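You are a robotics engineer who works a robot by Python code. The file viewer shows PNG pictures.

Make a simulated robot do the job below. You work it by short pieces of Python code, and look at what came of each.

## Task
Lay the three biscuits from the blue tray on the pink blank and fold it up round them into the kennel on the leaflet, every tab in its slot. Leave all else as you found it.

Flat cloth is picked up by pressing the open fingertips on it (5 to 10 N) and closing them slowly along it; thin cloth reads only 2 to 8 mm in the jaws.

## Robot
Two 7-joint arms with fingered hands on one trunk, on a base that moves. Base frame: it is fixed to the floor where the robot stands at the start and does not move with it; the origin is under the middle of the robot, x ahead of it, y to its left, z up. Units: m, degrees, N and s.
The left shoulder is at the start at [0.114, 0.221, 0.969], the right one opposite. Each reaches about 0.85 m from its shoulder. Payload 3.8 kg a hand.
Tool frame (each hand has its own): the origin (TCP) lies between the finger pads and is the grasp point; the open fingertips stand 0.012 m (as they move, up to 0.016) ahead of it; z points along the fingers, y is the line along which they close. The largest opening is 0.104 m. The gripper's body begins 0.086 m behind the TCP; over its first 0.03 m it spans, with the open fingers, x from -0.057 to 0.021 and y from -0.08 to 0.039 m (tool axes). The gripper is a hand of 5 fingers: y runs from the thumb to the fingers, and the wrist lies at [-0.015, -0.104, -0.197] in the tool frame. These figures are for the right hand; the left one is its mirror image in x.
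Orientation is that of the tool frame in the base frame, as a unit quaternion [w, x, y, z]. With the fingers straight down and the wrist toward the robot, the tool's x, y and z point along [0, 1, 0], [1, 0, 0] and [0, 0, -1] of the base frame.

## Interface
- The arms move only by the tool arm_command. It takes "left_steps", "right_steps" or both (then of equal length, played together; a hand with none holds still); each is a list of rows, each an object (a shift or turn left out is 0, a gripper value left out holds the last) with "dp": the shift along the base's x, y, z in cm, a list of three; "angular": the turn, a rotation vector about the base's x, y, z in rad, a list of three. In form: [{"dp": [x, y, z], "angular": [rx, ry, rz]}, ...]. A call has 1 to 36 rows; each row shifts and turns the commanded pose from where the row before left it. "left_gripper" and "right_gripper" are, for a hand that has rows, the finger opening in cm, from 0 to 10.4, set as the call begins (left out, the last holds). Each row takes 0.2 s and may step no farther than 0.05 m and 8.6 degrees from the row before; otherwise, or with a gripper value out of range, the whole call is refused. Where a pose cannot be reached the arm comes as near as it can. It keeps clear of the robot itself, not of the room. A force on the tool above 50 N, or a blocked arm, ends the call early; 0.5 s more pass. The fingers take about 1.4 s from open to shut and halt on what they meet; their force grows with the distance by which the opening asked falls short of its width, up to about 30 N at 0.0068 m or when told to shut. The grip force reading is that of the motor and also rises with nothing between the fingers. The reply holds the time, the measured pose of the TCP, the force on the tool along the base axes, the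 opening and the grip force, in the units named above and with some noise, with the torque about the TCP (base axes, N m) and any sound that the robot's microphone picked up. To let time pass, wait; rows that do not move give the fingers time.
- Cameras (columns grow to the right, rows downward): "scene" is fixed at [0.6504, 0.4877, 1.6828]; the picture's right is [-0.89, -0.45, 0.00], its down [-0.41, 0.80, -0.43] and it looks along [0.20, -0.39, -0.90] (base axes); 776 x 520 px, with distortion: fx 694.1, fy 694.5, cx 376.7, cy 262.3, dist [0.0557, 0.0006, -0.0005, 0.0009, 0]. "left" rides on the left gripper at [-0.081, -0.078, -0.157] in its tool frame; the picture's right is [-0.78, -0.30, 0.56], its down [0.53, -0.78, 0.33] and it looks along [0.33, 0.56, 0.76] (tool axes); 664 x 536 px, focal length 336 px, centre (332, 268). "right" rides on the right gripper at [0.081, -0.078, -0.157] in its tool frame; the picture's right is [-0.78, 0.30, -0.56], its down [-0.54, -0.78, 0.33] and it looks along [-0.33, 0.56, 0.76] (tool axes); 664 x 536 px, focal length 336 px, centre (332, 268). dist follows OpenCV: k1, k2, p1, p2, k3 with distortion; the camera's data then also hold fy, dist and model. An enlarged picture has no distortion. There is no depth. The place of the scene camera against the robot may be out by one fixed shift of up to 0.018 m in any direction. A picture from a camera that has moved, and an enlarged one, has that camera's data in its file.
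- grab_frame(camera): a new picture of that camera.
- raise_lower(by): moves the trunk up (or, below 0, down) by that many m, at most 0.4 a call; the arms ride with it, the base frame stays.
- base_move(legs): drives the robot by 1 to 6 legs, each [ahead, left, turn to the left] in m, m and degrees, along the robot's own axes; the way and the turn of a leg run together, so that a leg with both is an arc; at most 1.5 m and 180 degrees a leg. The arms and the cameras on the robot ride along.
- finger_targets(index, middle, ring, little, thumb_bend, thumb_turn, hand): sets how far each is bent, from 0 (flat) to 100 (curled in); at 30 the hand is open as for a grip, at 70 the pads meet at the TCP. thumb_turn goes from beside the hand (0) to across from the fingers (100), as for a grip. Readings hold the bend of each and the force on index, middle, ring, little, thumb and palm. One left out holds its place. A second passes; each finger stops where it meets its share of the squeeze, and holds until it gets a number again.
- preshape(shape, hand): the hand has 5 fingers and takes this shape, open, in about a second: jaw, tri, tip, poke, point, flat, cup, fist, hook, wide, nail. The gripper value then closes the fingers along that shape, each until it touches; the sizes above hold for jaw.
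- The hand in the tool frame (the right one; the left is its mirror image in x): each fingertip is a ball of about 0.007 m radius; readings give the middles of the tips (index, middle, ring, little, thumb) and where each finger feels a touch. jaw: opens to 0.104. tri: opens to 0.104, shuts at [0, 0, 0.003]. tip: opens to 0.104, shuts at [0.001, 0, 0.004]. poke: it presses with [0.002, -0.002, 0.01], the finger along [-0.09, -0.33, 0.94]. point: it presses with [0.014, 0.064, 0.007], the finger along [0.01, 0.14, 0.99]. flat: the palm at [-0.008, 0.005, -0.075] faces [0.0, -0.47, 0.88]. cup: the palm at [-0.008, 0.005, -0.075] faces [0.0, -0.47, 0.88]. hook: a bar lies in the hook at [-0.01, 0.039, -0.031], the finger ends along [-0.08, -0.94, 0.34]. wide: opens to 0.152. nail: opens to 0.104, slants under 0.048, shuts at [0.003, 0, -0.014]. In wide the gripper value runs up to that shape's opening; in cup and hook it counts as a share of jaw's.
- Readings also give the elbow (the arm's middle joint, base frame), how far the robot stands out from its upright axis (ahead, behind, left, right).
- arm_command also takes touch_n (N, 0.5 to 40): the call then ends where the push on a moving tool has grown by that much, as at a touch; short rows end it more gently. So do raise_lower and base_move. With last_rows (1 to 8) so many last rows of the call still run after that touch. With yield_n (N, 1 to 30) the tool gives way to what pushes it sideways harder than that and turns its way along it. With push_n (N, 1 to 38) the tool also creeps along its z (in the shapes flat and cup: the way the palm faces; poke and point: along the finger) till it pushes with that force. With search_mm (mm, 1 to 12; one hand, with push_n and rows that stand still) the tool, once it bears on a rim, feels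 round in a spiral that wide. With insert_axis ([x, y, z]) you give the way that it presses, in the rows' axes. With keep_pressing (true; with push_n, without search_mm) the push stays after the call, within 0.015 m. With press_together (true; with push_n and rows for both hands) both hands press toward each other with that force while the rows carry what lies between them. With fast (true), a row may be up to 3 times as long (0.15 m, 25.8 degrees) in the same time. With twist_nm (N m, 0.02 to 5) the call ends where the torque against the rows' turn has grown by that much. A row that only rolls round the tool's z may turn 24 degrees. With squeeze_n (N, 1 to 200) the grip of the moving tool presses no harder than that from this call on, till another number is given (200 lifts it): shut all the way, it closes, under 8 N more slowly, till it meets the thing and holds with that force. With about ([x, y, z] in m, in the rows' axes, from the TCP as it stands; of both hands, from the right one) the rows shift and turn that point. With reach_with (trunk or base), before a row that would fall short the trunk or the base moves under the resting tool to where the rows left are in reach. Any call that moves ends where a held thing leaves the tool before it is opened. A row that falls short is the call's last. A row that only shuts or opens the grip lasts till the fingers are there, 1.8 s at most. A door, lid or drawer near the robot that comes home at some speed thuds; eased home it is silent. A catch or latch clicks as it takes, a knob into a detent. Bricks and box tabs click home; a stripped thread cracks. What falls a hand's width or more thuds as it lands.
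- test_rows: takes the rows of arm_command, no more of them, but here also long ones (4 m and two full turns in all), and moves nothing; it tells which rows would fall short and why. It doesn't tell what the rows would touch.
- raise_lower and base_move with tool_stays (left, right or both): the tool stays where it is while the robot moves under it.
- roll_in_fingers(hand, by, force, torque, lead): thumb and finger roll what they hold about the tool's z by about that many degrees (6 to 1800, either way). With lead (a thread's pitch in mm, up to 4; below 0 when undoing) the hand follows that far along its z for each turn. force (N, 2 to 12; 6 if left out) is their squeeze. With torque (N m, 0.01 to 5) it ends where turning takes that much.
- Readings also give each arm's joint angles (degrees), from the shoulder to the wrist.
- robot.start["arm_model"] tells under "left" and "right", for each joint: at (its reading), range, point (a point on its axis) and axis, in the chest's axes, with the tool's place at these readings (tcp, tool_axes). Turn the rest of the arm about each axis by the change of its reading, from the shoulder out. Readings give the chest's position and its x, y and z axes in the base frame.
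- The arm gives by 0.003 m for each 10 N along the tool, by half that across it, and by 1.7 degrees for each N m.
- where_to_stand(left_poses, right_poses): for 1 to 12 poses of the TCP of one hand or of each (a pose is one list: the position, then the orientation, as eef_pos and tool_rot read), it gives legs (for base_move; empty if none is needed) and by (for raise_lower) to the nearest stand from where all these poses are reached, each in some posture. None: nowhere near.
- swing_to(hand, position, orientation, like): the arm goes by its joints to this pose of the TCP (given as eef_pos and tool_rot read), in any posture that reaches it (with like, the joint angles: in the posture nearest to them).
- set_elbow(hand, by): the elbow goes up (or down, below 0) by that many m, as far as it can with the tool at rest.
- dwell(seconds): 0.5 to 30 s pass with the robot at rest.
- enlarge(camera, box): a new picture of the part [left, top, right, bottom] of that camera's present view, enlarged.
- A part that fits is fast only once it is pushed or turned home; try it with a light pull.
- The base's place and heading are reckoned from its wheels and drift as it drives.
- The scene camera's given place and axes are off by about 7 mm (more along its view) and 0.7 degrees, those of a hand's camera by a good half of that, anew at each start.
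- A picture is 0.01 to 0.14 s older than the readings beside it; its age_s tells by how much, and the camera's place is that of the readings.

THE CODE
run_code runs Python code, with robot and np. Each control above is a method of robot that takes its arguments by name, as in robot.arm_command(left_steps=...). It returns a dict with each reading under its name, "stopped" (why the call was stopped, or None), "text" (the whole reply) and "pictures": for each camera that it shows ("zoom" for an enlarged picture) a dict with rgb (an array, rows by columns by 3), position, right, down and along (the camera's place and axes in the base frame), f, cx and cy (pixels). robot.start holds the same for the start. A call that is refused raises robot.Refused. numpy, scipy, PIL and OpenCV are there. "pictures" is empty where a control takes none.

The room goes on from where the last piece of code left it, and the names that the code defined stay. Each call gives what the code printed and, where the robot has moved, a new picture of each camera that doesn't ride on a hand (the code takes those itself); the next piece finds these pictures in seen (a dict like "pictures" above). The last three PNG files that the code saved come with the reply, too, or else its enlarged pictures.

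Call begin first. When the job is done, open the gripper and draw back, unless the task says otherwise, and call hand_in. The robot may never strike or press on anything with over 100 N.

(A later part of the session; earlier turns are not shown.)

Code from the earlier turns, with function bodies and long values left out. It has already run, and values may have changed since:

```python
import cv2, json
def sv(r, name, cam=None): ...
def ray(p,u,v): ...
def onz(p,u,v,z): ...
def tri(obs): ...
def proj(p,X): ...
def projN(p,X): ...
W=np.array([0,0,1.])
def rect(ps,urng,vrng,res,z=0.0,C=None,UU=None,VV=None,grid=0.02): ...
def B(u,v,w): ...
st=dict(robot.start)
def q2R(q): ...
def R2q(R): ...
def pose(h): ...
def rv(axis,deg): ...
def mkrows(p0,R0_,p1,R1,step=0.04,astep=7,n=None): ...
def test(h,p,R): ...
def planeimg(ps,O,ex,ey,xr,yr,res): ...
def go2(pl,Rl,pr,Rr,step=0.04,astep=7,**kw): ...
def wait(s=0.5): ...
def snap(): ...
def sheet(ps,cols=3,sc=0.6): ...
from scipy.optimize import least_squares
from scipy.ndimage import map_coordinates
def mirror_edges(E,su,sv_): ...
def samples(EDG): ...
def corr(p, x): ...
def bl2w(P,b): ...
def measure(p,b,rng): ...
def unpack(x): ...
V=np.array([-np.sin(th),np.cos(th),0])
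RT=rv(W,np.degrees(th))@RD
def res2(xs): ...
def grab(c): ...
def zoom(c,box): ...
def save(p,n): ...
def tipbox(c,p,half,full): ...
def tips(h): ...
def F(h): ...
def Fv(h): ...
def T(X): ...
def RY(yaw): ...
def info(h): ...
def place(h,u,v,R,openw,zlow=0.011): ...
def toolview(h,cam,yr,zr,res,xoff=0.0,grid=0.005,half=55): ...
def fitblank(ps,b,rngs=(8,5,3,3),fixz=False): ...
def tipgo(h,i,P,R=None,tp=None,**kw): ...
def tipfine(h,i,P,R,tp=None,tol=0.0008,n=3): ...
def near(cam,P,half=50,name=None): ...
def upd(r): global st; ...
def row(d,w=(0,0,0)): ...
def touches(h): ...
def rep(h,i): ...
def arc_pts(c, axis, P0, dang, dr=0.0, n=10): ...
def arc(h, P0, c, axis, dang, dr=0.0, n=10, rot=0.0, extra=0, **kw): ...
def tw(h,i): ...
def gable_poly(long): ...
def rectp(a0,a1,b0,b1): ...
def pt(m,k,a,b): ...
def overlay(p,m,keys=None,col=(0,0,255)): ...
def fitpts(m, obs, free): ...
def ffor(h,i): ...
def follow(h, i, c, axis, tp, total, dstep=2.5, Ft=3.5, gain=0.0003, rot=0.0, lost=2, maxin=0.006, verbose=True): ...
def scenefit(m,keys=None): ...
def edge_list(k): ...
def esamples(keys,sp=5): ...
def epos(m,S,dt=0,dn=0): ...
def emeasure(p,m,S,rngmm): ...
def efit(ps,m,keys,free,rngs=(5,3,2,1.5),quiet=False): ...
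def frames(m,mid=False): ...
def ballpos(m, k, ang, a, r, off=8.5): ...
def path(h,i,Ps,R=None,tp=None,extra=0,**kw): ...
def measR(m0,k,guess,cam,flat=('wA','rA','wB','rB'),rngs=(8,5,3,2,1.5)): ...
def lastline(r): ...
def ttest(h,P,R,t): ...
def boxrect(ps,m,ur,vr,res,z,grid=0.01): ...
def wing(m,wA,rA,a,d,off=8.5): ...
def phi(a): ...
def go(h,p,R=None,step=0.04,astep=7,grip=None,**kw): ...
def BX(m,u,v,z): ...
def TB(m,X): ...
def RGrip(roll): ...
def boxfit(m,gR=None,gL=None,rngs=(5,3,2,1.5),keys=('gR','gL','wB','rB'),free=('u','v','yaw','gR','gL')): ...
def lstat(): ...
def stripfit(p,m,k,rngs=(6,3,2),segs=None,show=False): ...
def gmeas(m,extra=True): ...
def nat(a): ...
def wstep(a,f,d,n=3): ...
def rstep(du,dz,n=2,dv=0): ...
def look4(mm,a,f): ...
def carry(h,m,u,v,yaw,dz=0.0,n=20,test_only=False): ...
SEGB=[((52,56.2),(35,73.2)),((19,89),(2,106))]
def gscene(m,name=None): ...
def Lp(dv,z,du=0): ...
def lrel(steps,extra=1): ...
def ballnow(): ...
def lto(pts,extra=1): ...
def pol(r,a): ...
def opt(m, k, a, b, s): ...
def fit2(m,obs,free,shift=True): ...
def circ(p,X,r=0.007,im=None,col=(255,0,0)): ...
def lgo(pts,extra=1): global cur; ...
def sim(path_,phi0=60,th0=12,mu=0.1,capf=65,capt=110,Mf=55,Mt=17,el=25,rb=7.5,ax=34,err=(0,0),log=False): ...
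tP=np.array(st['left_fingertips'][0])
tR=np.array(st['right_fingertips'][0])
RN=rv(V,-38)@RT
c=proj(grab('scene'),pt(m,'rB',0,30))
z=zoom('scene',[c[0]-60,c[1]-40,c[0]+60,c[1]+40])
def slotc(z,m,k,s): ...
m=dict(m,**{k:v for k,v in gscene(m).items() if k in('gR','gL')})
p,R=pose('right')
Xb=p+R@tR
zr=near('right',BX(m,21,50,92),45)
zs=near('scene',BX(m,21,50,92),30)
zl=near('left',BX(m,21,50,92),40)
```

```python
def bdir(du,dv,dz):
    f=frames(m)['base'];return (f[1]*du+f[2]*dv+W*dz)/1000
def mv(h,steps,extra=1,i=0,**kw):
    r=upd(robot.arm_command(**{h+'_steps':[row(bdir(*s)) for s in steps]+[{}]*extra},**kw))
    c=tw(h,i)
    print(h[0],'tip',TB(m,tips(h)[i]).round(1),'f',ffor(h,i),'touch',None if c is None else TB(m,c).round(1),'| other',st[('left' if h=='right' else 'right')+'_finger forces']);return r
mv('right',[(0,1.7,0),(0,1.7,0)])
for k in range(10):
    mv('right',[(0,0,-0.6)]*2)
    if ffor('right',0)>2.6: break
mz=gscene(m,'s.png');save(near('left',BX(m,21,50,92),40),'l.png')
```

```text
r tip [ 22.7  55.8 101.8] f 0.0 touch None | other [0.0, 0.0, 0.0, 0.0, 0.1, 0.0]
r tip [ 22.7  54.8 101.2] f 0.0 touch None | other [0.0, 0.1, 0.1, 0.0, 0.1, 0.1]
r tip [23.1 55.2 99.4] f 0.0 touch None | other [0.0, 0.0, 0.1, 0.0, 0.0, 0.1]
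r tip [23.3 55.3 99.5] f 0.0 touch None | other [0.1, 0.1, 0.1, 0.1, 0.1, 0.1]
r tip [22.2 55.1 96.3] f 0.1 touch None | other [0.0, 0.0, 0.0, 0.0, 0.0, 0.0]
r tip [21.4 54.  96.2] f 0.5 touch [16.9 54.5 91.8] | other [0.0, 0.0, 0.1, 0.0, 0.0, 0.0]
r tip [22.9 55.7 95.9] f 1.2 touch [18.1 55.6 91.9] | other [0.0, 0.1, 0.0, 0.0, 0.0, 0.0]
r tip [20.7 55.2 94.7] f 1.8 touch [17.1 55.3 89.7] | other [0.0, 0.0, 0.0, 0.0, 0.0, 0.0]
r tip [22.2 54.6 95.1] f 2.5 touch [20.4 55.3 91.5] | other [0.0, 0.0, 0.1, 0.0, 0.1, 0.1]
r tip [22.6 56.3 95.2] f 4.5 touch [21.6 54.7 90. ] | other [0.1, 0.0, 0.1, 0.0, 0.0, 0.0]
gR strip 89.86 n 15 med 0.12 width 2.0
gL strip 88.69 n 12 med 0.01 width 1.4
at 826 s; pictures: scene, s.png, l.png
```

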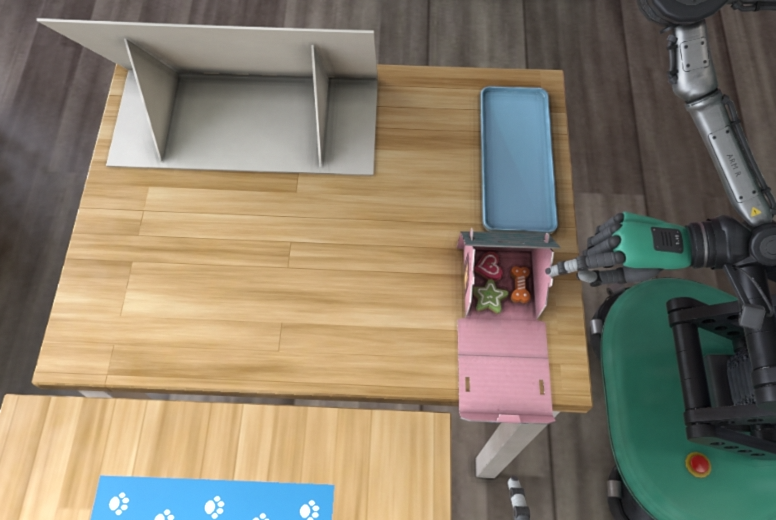

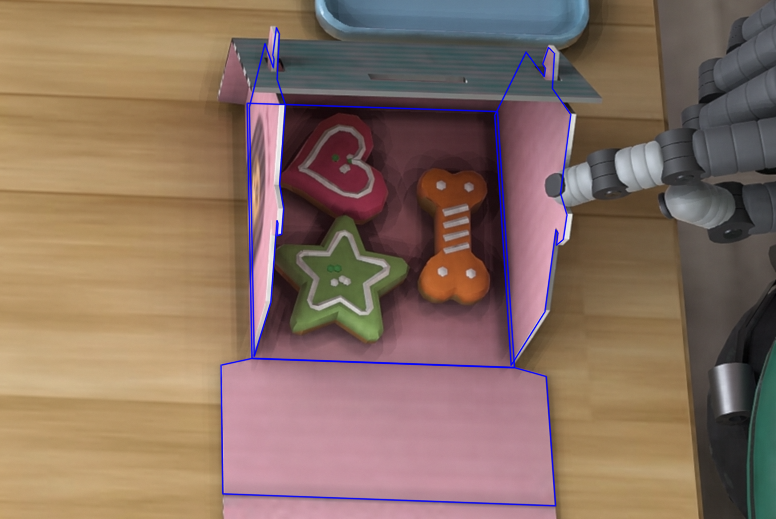

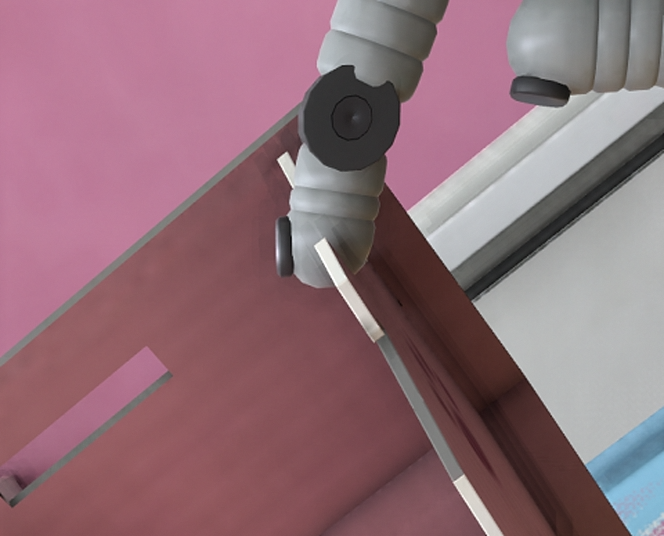

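```python
def wingB(m,wB,rB,a,d,off=7.5):
    mm=dict(m,wB=wB,rB=rB);o,e1,e2=frames(mm,mid=True)['rB'];o2=frames(mm)['rB'][0];n=(o2-o)/np.linalg.norm(o2-o)
    return o+e1*a/1000+e2*d/1000-n*off/1000
RW=rv(W,-70)@rv(V,-60)@RT
Ps=[B(-0.142,0.26,0.0),B(-0.142,0.20,-0.016),B(-0.142,0.175,-0.016)]+[wingB(m,w_,min(14,w_*0.55),6,66) for w_ in(30,60,90)]
print([ttest('left',P,RW,tP)[:50] for P in Ps])
tipgo('left',0,Ps[0],RW,tp=tP,step=0.02)
path('left',0,[B(-0.142,v_,z_) for v_,z_ in((0.24,-0.008),(0.22,-0.016),(0.20,-0.018),(0.187,-0.018),(0.178,-0.017),(0.1745,-0.014))],RW,tp=tP,extra=2);rep('left',0)
save(near('left',B(-0.14,0.176,0),70),'l0.png')
path('left',0,[B(-0.142,0.1745,z_) for z_ in(-0.01,-0.006,-0.002,0.002,0.006,0.010)],RW,tp=tP,extra=1);rep('left',0)
save(near('left',B(-0.14,0.176,0.015),70),'l.png');save(grab('right'),'r.png')
```

```text
['every row is in reach', 'every row is in reach', 'every row is in reach', 'every row is in reach', 'every row is in reach', 'every row is in reach']
left tip [-140.7  176.3  -15.8] F [ 0.  -0.4  0.4] ff [0.0, 0.1, 0.1, 0.1, 0.0, 0.0] touch []
left tip [-144.3  172.5   12. ] F [-0.2 -0.  -0.3] ff [0.3, 0.0, 0.0, 0.0, 0.0, 0.0] touch []
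at 832 s; pictures: scene, l0.png, l.png, r.png
```

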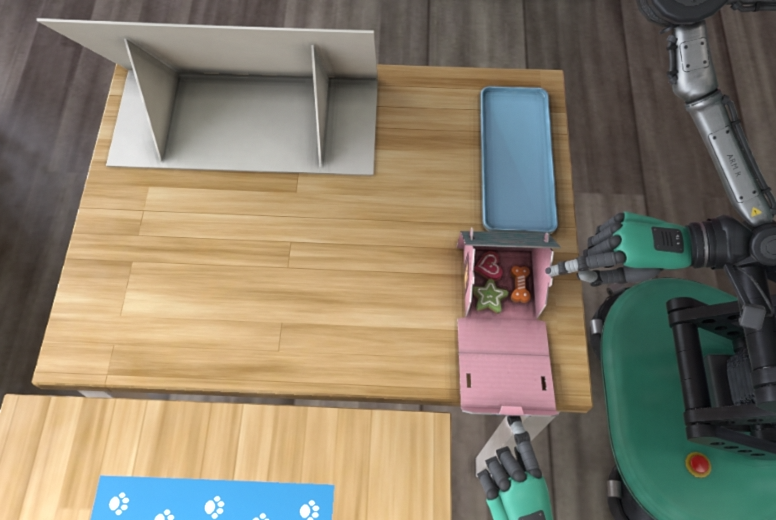

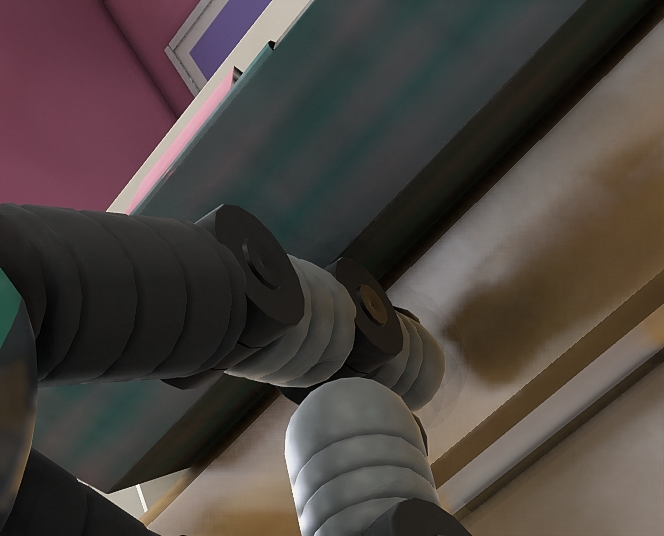

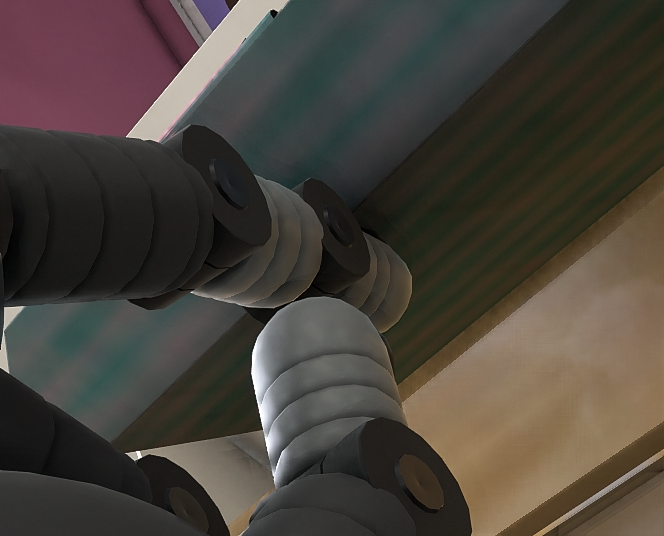

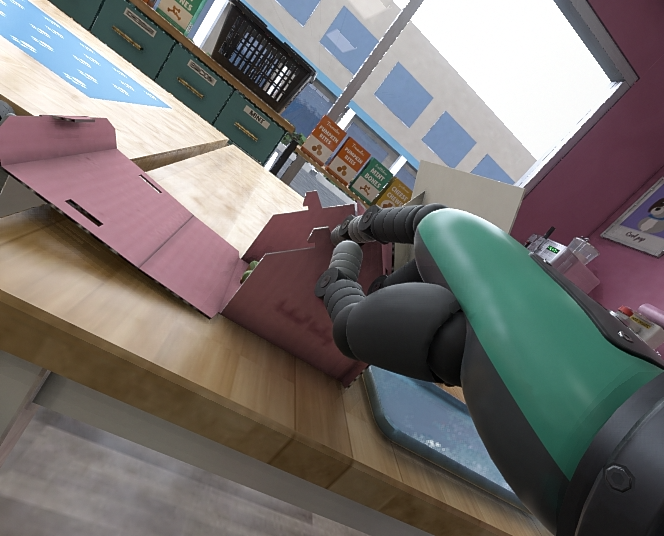

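```python
def rB_(w): return min(14,w*0.55)
Ps=[wingB(m,w_,rB_(w_),5,np.interp(w_,[8,30,50],[77,72,68])) for w_ in np.arange(9,56,2.)]
print((T(Ps[0])*1000).round(1))
path('left',0,Ps,RW,tp=tP,extra=1);rep('left',0);rep('right',0)
zr=near('right',BX(m,90,30,60),130)
mm=efit([zr],dict(m,wB=55,rB=14),['wB','rB'],['wB','rB'],rngs=(12,8,5,3))
save(overlay(zr,mm,['wB','rB','fl','tb','gL']),'r.png');save(grab('left'),'l.png')
```

```text
[-143.1  171.6   20.7]
left tip [-142.1  104.   106.2] F [ 0.6  0.4 -0.5] ff [0.5, 0.0, 0.0, 0.1, 0.0, 0.0] touch [[-143.4, 96.2, 108.7]]
right tip [-193.5    6.6   93.6] F [-1.   0.2  4.6] ff [6.0, 0.0, 0.1, 0.0, 0.1, 0.0] touch [[-192.9, 5.9, 89.2]]
{'wB': 61.94, 'rB': 3.64} n [47] med mm 0.81
at 837 s; pictures: scene, r.png, l.png
```

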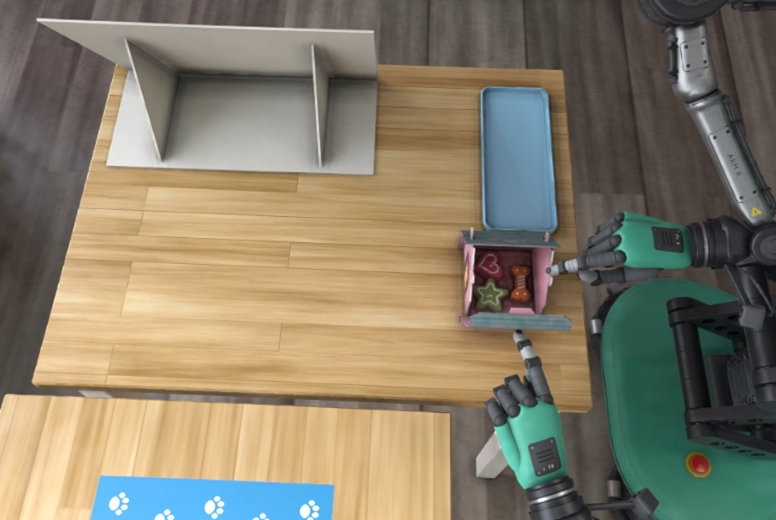

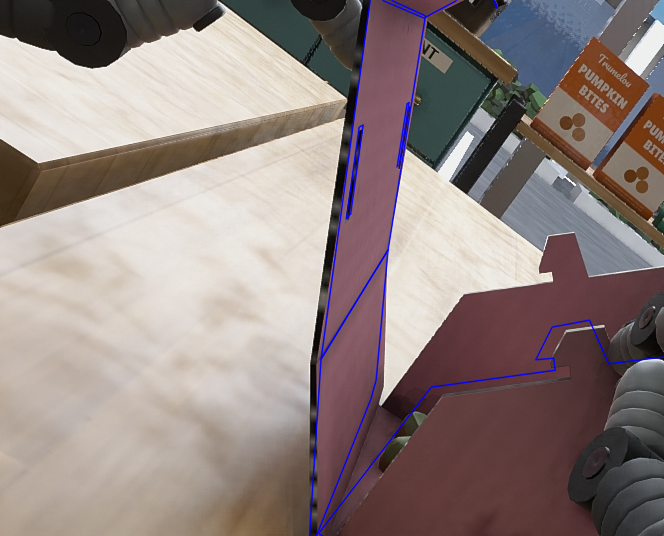

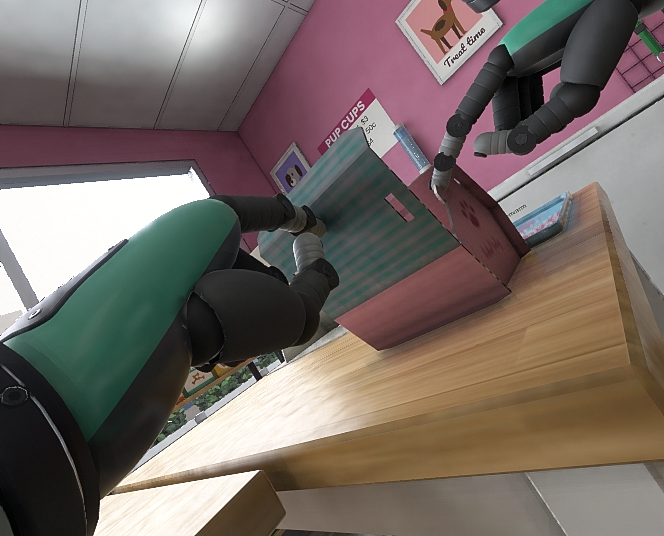

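```python
zr=near('right',BX(m,40,50,60),110)
mm=efit([zr],dict(m,wB=60,rB=5,v=m['v']-2),['gL','gR'],['v'],rngs=(5,3,2))
p,R=pose('left');P0=p+R@tP
c=pt(dict(m,v=m['v']-2.5),'wB',0,0);axis=-frames(m)['base'][2]
print(np.round(np.cross(axis,P0-c)@W,4),np.round(np.cross(axis,P0-c)@V,4))
r=arc('left',P0,c,axis,22,0,n=14,extra=1);rep('left',0);rep('right',0)
zr=near('right',BX(m,50,50,70),120)
mm=efit([zr],dict(mm,wB=83,rB=5),['wB','rB'],['wB','rB'],rngs=(8,5,3))
save(overlay(zr,mm,['wB','rB','fl','tb','gL']),'r.png');save(near('left',BX(m,50,50,60),90),'l.png')
save(near('scene',BX(m,10,0,80),70),'s.png')
```

```text
{'v': -18.2} n [9] med mm 0.12
0.0655 -0.1043
left tip [-140.    62.2  120.5] F [-0.4  0.4  0.1] ff [0.4, 0.0, 0.0, 0.1, 0.0, 0.1] touch [[-143.2, 54.2, 123.6]]
right tip [-193.4    6.6   93.5] F [-0.3 -0.8  4.1] ff [5.6, 0.0, 0.1, 0.1, 0.0, 0.0] touch [[-192.8, 5.9, 89.8]]
no edges
at 841 s; pictures: scene, r.png, l.png, s.png
```

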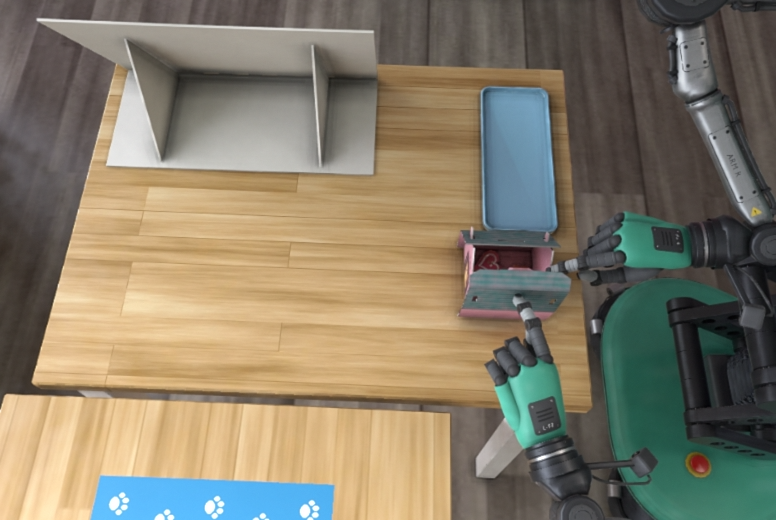

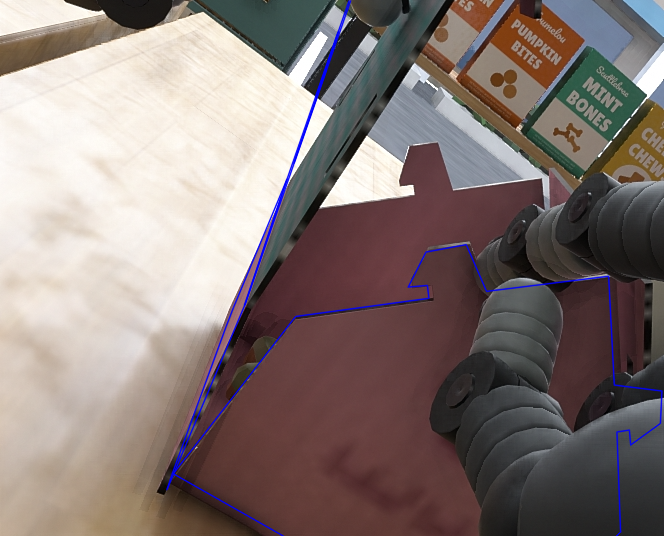

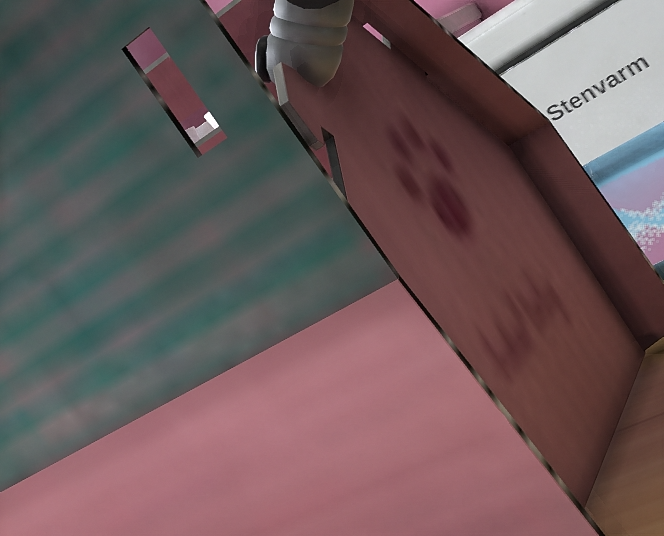

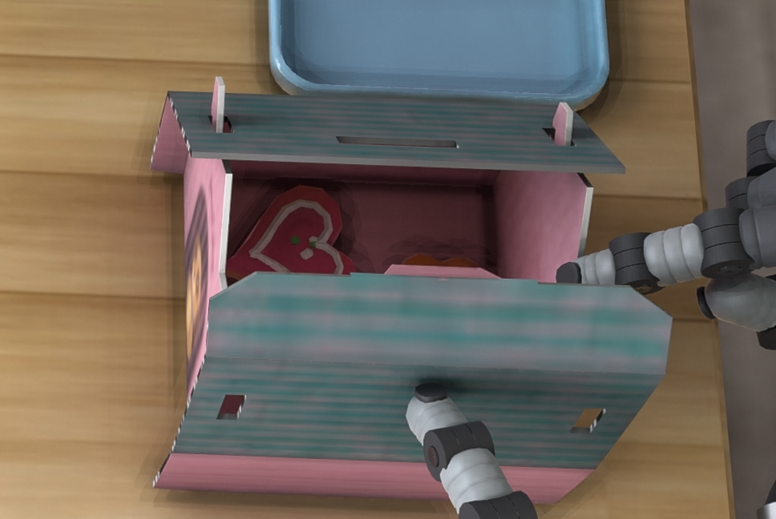

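```python
zs=near('scene',BX(m,10,0,80),70)
obs=[(zs,'rB',-62.4,0,-1,170,453),(zs,'rB',62.4,0,-1,596,470),(zs,'fl',-62.4,0,-1,205,357),(zs,'fl',62.4,0,-1,665,375),(zs,'fl',-50.4,24.5,-1,258,272),(zs,'fl',50.4,24.5,-1,627,287),
(zs,'wB',-62.4,3.2,-1,156,487),(zs,'rA',-62.4,76.6,-1,190,154),(zs,'rA',62.4,76.6,-1,623,170),(zs,'rA',-62.4,0,-1,168,92),(zs,'gR',0,108,0,229,174),(zs,'gL',0,108,0,588,188),(zs,'wA',-62.4,3.2,0,152,168)]
mm=fit2(dict(m,wB=80,rB=15),obs,['u','v','yaw','wB','rB','fl','gR','gL','rA'],shift=False)
save(overlay(zs,mm,['wB','rB','fl','tb','rA']),'s.png');save(overlay(zr,mm,['wB','rB','fl','tb','gL']),'r.png')
print(SEGB)
```

```text
{'u': -137.8, 'v': -15.6, 'yaw': 90.1, 'wB': 80.6, 'rB': 5.6, 'fl': 54.6, 'gR': 89.7, 'gL': 89.1, 'rA': 44.2} shift [] res mm [ 0.4  0.   0.1 -0.1 -0.2  0.2  0.3  0.1 -0.9 -0.1  0.9 -0.3 -0.9  0.8  0.2  0.   0.7  0.1 -0.  -1.5 -0.   0.2 -0.   0.1 -0.5  0.2]
[((52, 56.2), (35, 73.2)), ((19, 89), (2, 106))]
at 841 s; pictures: s.png, r.png
```

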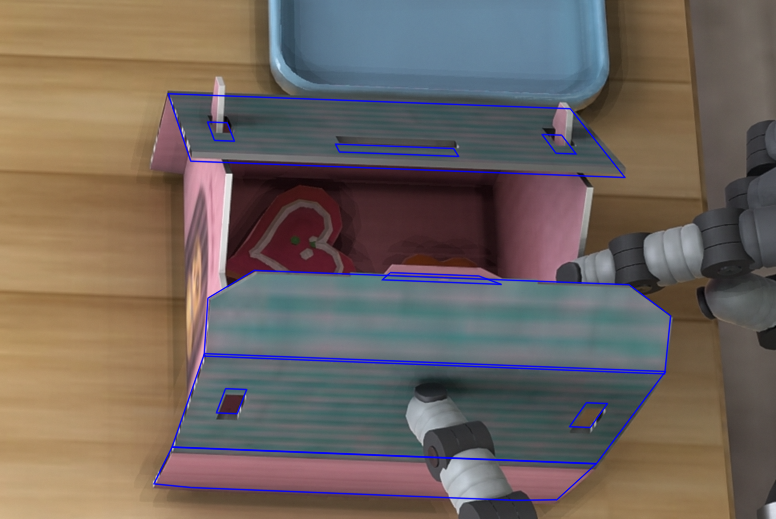

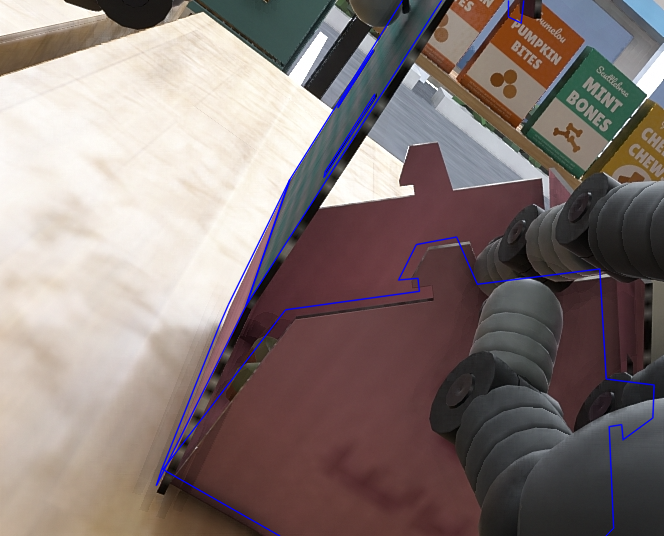

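```python
m.update({k:mm[k] for k in('u','v','yaw','fl')})
p,R=pose('left');P0=p+R@tP;c=pt(m,'wB',0,0)
r=arc('left',P0,c,axis,11.5,0,n=9,extra=2);rep('left',0);rep('right',0)
zr=near('right',BX(m,50,50,70),120);zs=near('scene',BX(m,10,0,80),70)
mm=dict(m,wB=90,rB=8)
save(overlay(zs,mm,['wB','rB','fl']),'s.png');save(zr,'r.png')
```

```text
left tip [-142.5   36.7  124.4] F [-0.1  0.2 -1. ] ff [0.2, 0.0, 0.0, 0.0, 0.1, 0.1] touch [[-143.5, 29.1, 126.4]]
right tip [-193.3    6.5   93.3] F [ 0.2 -0.1  4.1] ff [5.6, 0.0, 0.0, 0.0, 0.1, 0.0] touch [[-193.6, 5.1, 89.3]]
at 843 s; pictures: scene, s.png, r.png
```

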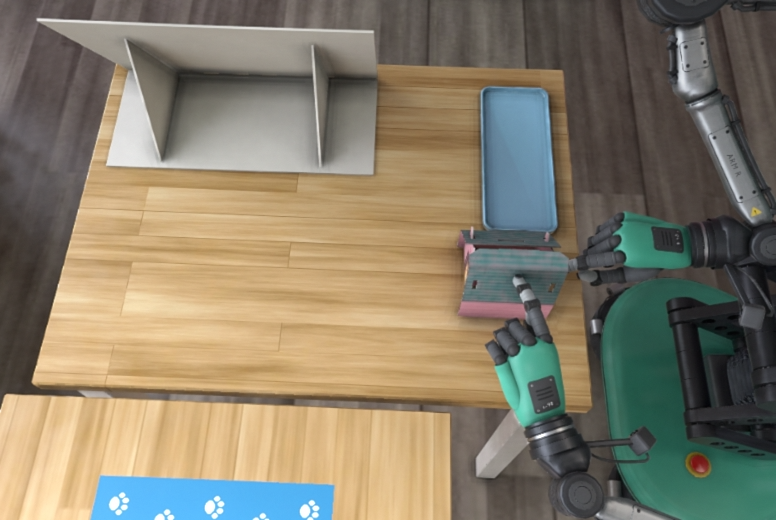

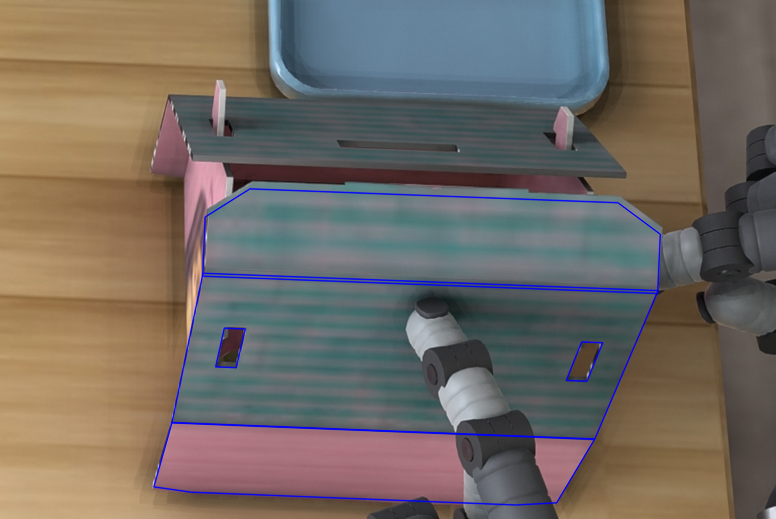

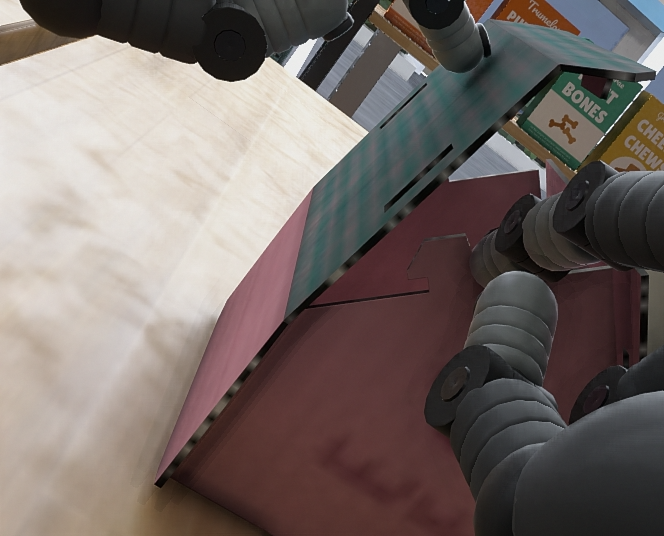

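```python
wait(2)
p,R=pose('left');P0=p+R@tP
r=arc('left',P0,c,axis,-36,0,n=16,extra=1);rep('left',0)
mv('left',[(8,0,0),(8,0,2)])
zs=near('scene',BX(m,20,0,80),75)
mz=dict(m,gR=89.5,gL=89)
for k in('gR','gL'): mz=stripfit(zs,mz,k,segs=SEGB,rngs=(6,3,2))
save(zs,'s.png');zr=near('right',BX(m,60,50,70),120);save(zr,'r.png')
```

```text
left tip [-140.9  109.4  103.4] F [-0.6  0.4  0.8] ff [0.0, 0.1, 0.0, 0.0, 0.0, 0.1] touch []
l tip [142.    3.3 106.2] f 0.1 touch None | other [5.7, 0.0, 0.0, 0.0, 0.1, 0.0]
gR strip 89.83 n 16 med 0.07 width 2.0
gL strip 88.61 n 5 med 0.03 width 1.9
at 850 s; pictures: scene, s.png, r.png
```

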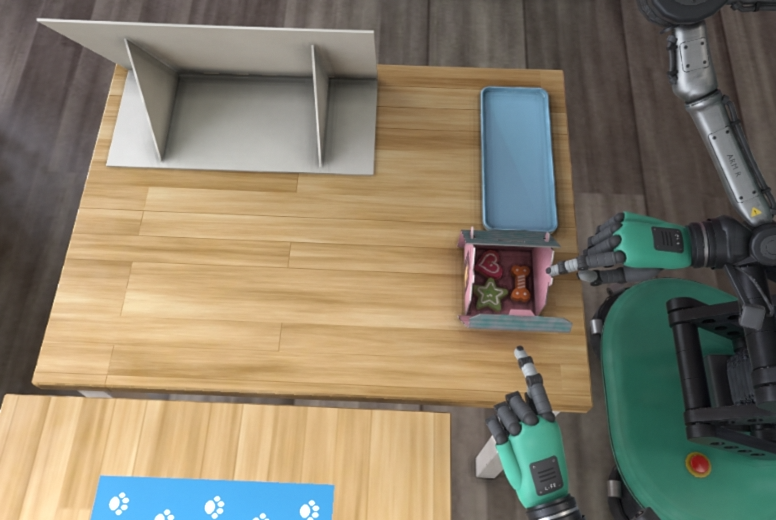

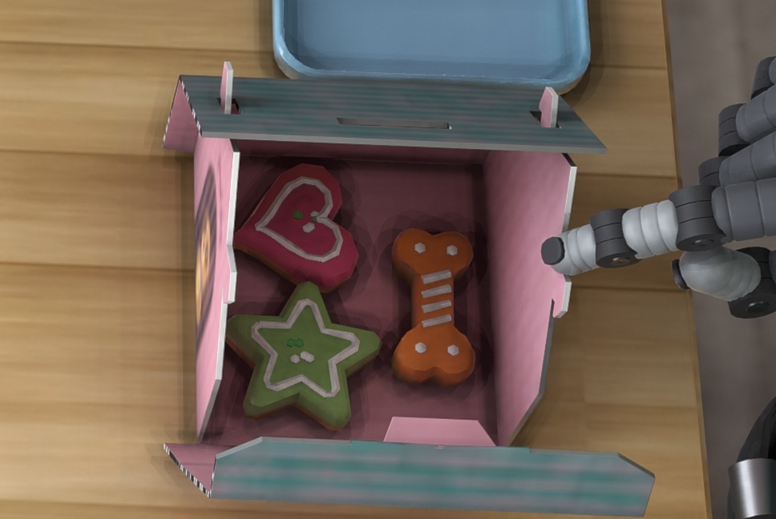

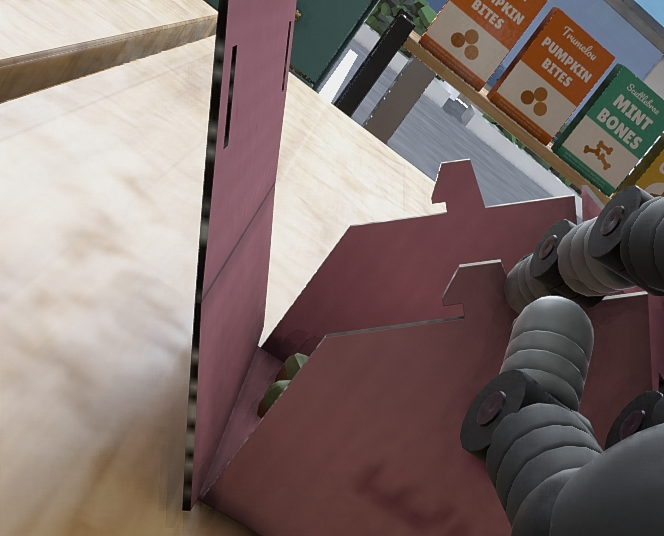

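```python
SEG2=[((52,56.2),(35,73.2)),((19,89),(2,106)),((12,96),(2,106))]
def gm(m,name=None):
    zs=near('scene',BX(m,20,0,80),75);mz=dict(m)
    for k in('gR','gL'): mz=stripfit(zs,mz,k,segs=SEG2,rngs=(6,3,2))
    if name: save(overlay(zs,mz,['gR','gL','rA']),name)
    return mz
m.update(gR=89.8,gL=88.6,wB=64,rB=2)
mv('right',[(0,0,0.5)]*2)
for k in range(6):
    mv('right',[(0,-0.5,0)]*2);mz=gm(m,'s.png')
    if mz['gL']>90.2: break
```

```text
r tip [22.8 55.2 92.9] f 5.5 touch [23.4 54.  89.4] | other [0.0, 0.0, 0.0, 0.0, 0.0, 0.0]
r tip [21.3 54.3 92.5] f 5.1 touch [21.  54.1 89.3] | other [0.0, 0.0, 0.0, 0.1, 0.0, 0.1]
gR strip 89.61 n 24 med 0.06 width 2.0
gL strip 88.82 n 13 med 0.01 width 1.9
r tip [22.3 52.3 93.1] f 5.8 touch [21.9 52.8 90.2] | other [0.1, 0.0, 0.0, 0.0, 0.0, 0.1]
gR strip 89.58 n 24 med 0.04 width 2.0
gL strip 89.52 n 13 med 0.03 width 1.9
r tip [22.9 51.6 92.4] f 5.4 touch [22.2 51.4 89.2] | other [0.1, 0.1, 0.0, 0.1, 0.1, 0.0]
gR strip 89.55 n 24 med 0.06 width 2.0
gL strip 90.37 n 13 med 0.02 width 2.0
at 853 s; pictures: scene, s.png
```

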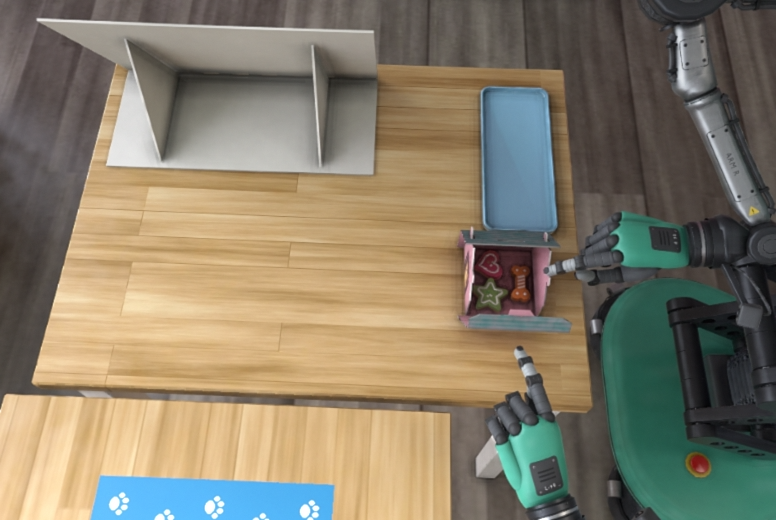

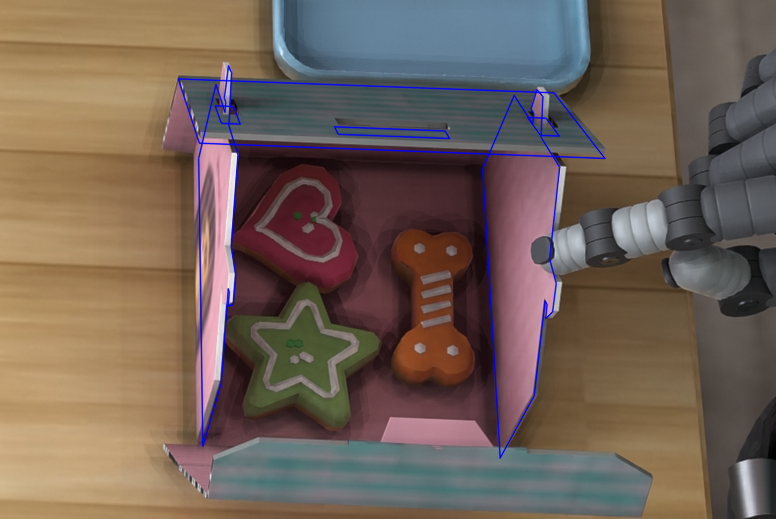

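```python
m.update(gL=90.3,gR=89.6)
for k in range(9):
    mv('right',[(0,0,0.6)]*2);mz=gm(m)
    if ffor('right',0)<0.15: break
mv('right',[(1,0,3),(2,0,4),(2,2,6),(0,10,10)]);mz=gm(m,'s.png')
```

```text
r tip [23.7 50.6 93.7] f 4.3 touch [23.7 50.5 89.7] | other [0.1, 0.0, 0.0, 0.1, 0.1, 0.1]
gR strip 89.53 n 24 med 0.10 width 2.0
gL strip 90.32 n 13 med 0.02 width 2.0
r tip [22.1 51.9 94.9] f 2.6 touch [21.9 52.5 90. ] | other [0.0, 0.0, 0.0, 0.1, 0.0, 0.0]
gR strip 89.49 n 24 med 0.07 width 2.0
gL strip 90.10 n 13 med 0.03 width 1.9
r tip [23.7 52.7 93.4] f 1.3 touch [22.  52.6 89. ] | other [0.0, 0.0, 0.0, 0.1, 0.0, 0.0]
gR strip 89.47 n 24 med 0.10 width 2.0
gL strip 89.66 n 13 med 0.03 width 1.9
r tip [23.2 53.2 96.3] f 0.0 touch None | other [0.0, 0.0, 0.0, 0.1, 0.0, 0.0]
gR strip 89.30 n 24 med 0.10 width 2.0
gL strip 89.85 n 13 med 0.03 width 1.9
r tip [ 28.4  64.7 120.8] f 0.0 touch None | other [0.1, 0.0, 0.0, 0.1, 0.0, 0.0]
gR strip 89.30 n 24 med 0.10 width 2.0
gL strip 89.80 n 16 med 0.04 width 1.9
at 858 s; pictures: scene, s.png
```

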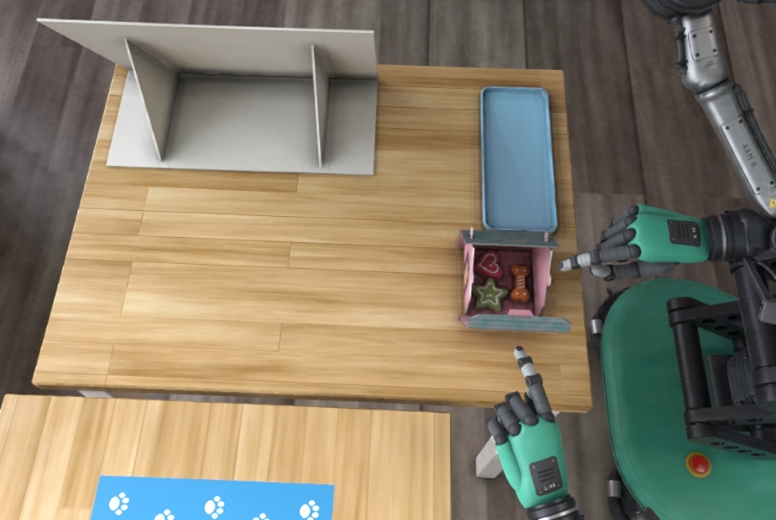

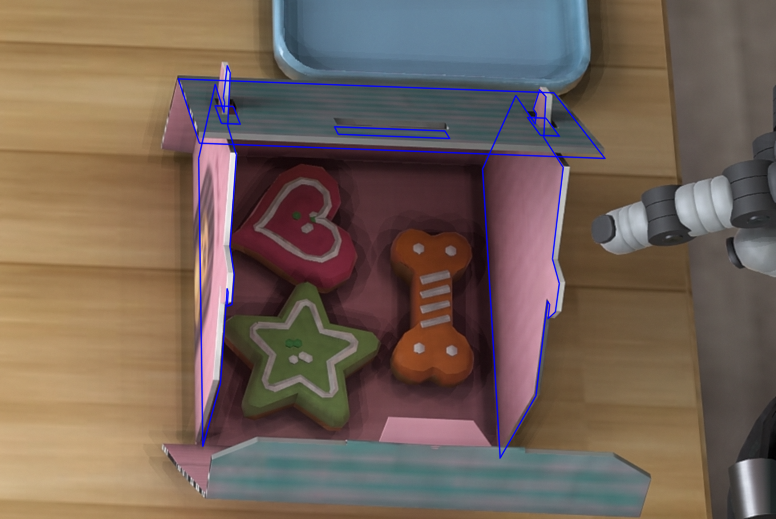

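```python
from scipy.ndimage import gaussian_filter
def gfit(ps,m,E,free,rngs=(2.5,1.2,0.7),n=10,draw=None,quiet=False,shift=False):
    m=dict(m);S=[]
    for k,a,b,s in E:
        a=np.array(a,float);b=np.array(b,float)
        for t in np.linspace(0,1,n): S.append((k,a+t*(b-a),(b-a)/np.linalg.norm(b-a),s))
    def P(mm,dt=0):
        f=frames(mm,mid=True);f2=frames(mm)
        return np.array([f[k][0]+s*(f2[k][0]-f[k][0])+f[k][1]*(q[0]+dt*t[0])/1000+f[k][2]*(q[1]+dt*t[1])/1000 for k,q,t,s in S])
    ims=[gaussian_filter(p['rgb'].astype(float),(0.7,0.7,0)) for p in ps];sh=np.zeros((len(ps),2))
    for rg in rngs:
        X=P(m);X2=P(m,1);Ms=[]
        for j,(p,im) in enumerate(zip(ps,ims)):
            x=np.stack(projN(p,X),1);t=np.stack(projN(p,X2),1)-x;t/=np.linalg.norm(t,axis=1)[:,None];nn=np.stack([t[:,1],-t[:,0]],1)
            sc=((X-p['position'])@p['along'])/p['f']*1000;ob=[];x=x+sh[j]
            for i in range(len(x)):
                R_=max(1.5,rg/sc[i]);ss=np.arange(-R_-1,R_+1.01,0.25)
                if x[i].min()<R_+6 or x[i,0]>im.shape[1]-R_-6 or x[i,1]>im.shape[0]-R_-6: continue
                c=np.mean([np.stack([map_coordinates(im[...,q],[(x[i,1]+ss*nn[i,1]+o*t[i,1]),(x[i,0]+ss*nn[i,0]+o*t[i,0])],order=1) for q in range(3)],1) for o in(-3,-1,1,3)],0)
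                g=np.linalg.norm(c[8:]-c[:-8],axis=1);kk=np.argmax(g)
                if g[kk]<9 or kk==0 or kk==len(g)-1: continue
                w=np.clip(g[max(0,kk-5):kk+6]-0.7*g[kk],0,None);s0=(w*ss[4:-4][max(0,kk-5):kk+6]).sum()/w.sum()
                ob.append((i,*(x[i]+s0*nn[i]),*nn[i],sc[i]))
            Ms.append(np.array(ob).reshape(-1,6))
        y0=np.array([m[k] for k in free]+([0,0]*len(ps) if shift else []),float);nf=len(free)
        def rs(y):
            X=P(dict(m,**dict(zip(free,y))))
            return np.concatenate([np.sum((np.stack(projN(p,X[a[:,0].astype(int)]),1)+(y[nf+2*j:nf+2*j+2] if shift else 0)-a[:,1:3])*a[:,3:5],1)*a[:,5] for j,(p,a) in enumerate(zip(ps,Ms)) if len(a)]+[(y-y0)*0.01])
        s=least_squares(rs,y0,loss='cauchy',f_scale=0.2);m.update(zip(free,map(float,s.x)))
        if shift: sh=s.x[nf:].reshape(-1,2)
    if not quiet: print({k:round(m[k],2) for k in free},'n',[len(a) for a in Ms],'of',len(S),'med %.2f'%np.median(np.abs(s.fun)),sh.round(1).tolist() if shift else '')
    if draw:
        im=ps[0]['rgb'].copy();x=np.stack(projN(ps[0],P(m)),1)+sh[0]
        for q in x: cv2.circle(im,(int(q[0]*16),int(q[1]*16)),16,(0,0,255),-1,cv2.LINE_AA,4)
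        save(im,draw)
    return m
EA=[('rA',(62.4,4),(62.4,72),-1),('rA',(-40,76.6),(40,76.6),-1),('rA',(-45,-0.4),(40,-0.4),-1),('rA',(-15,52),(15,52),-1),('wA',(-62.4,6),(-62.4,48),-1),('wA',(-61,3),(-55,1.3),1)]
EG=[(k,a,b,s) for k in('gR','gL') for a,b in(((19,89),(2,106)),((52,56.2),(35,73.2))) for s in(1,-1)]
EB0=[('gR',(-30,1),(40,1),1),('gL',(-25,1),(45,1),1),('base',(-54.2,-40),(-54.2,40),1)]
zs=near('scene',BX(m,0,0,70),62)
mz=gfit([zs],dict(m,u=m['u']+0.7,gR=89.8,gL=89.3),EA[:5]+EG+EB0[1:2],['u','v','yaw','gR','gL','rA'],draw='s.png')
```

```text
{'u': -137.46, 'v': -16.71, 'yaw': 89.69, 'gR': 89.58, 'gL': 89.55, 'rA': 45.7} n [122] of 140 med 0.04
at 858 s; pictures: s.png
```

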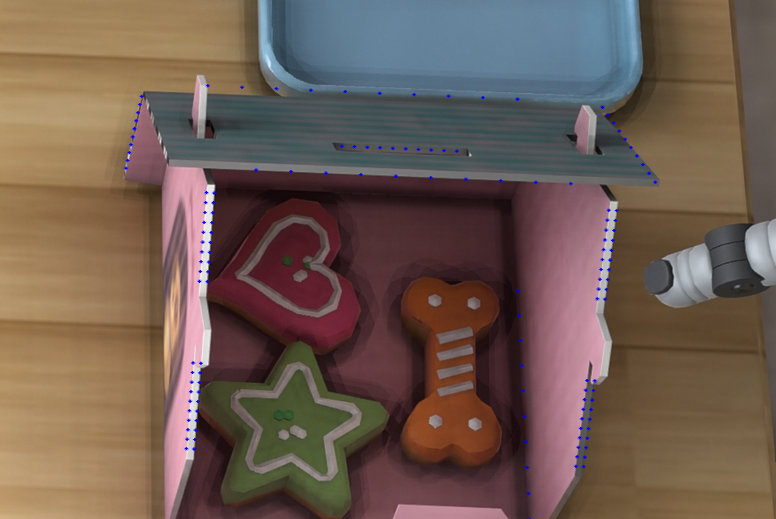

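```python
mz=gfit([zs],dict(mz,v=-15.6,rA=44.2,yaw=90),[EA[0],('rA',(-40,76.6),(40,76.6),1),EA[4]]+EG+EB0[1:2],['u','v','yaw','gR','gL'],rngs=(1.2,0.7))
m.update({k:mz[k] for k in('u','v','yaw','gR','gL')})
p,R=pose('right');go('right',p+W*0.05-V*0.03,R)
RB=rv(W,-3)@RT
go('right',BX(m,-82,0,165),RB)
upd(robot.preshape(shape='jaw',hand='right'));upd(robot.arm_command(right_steps=[{}]*4,right_gripper=7.0))
print(st['right_fingertips'])
go('right',BX(m,-82,0,43),RB,step=0.02)
print(TB(m,tips('right')).round(1),st['right_finger forces'])
zs=near('scene',BX(m,-30,0,60),70);save(zs,'s.png');save(grab('right'),'r.png');save(near('left',BX(m,-50,40,60),70),'l.png')
```

```text
{'u': -137.36, 'v': -16.69, 'yaw': 89.72, 'gR': 89.64, 'gL': 89.49} n [112] of 120 med 0.04 
[[0.0069, 0.0429, 0.0036], [-0.0107, 0.0419, 0.0035], [-0.027, 0.0432, 0.0002], [-0.0429, 0.0443, -0.0132], [0.0006, -0.0433, 0.003]]
[[ -77.1  -43.    40.1]
 [ -94.6  -41.    40.2]
 [-110.9  -41.5   43.5]
 [-126.8  -41.7   57. ]
 [ -78.8   43.4   40.3]] [0.0, 0.0, 0.0, 0.1, 0.1, 0.0]
at 864 s; pictures: scene, s.png, r.png, l.png
```

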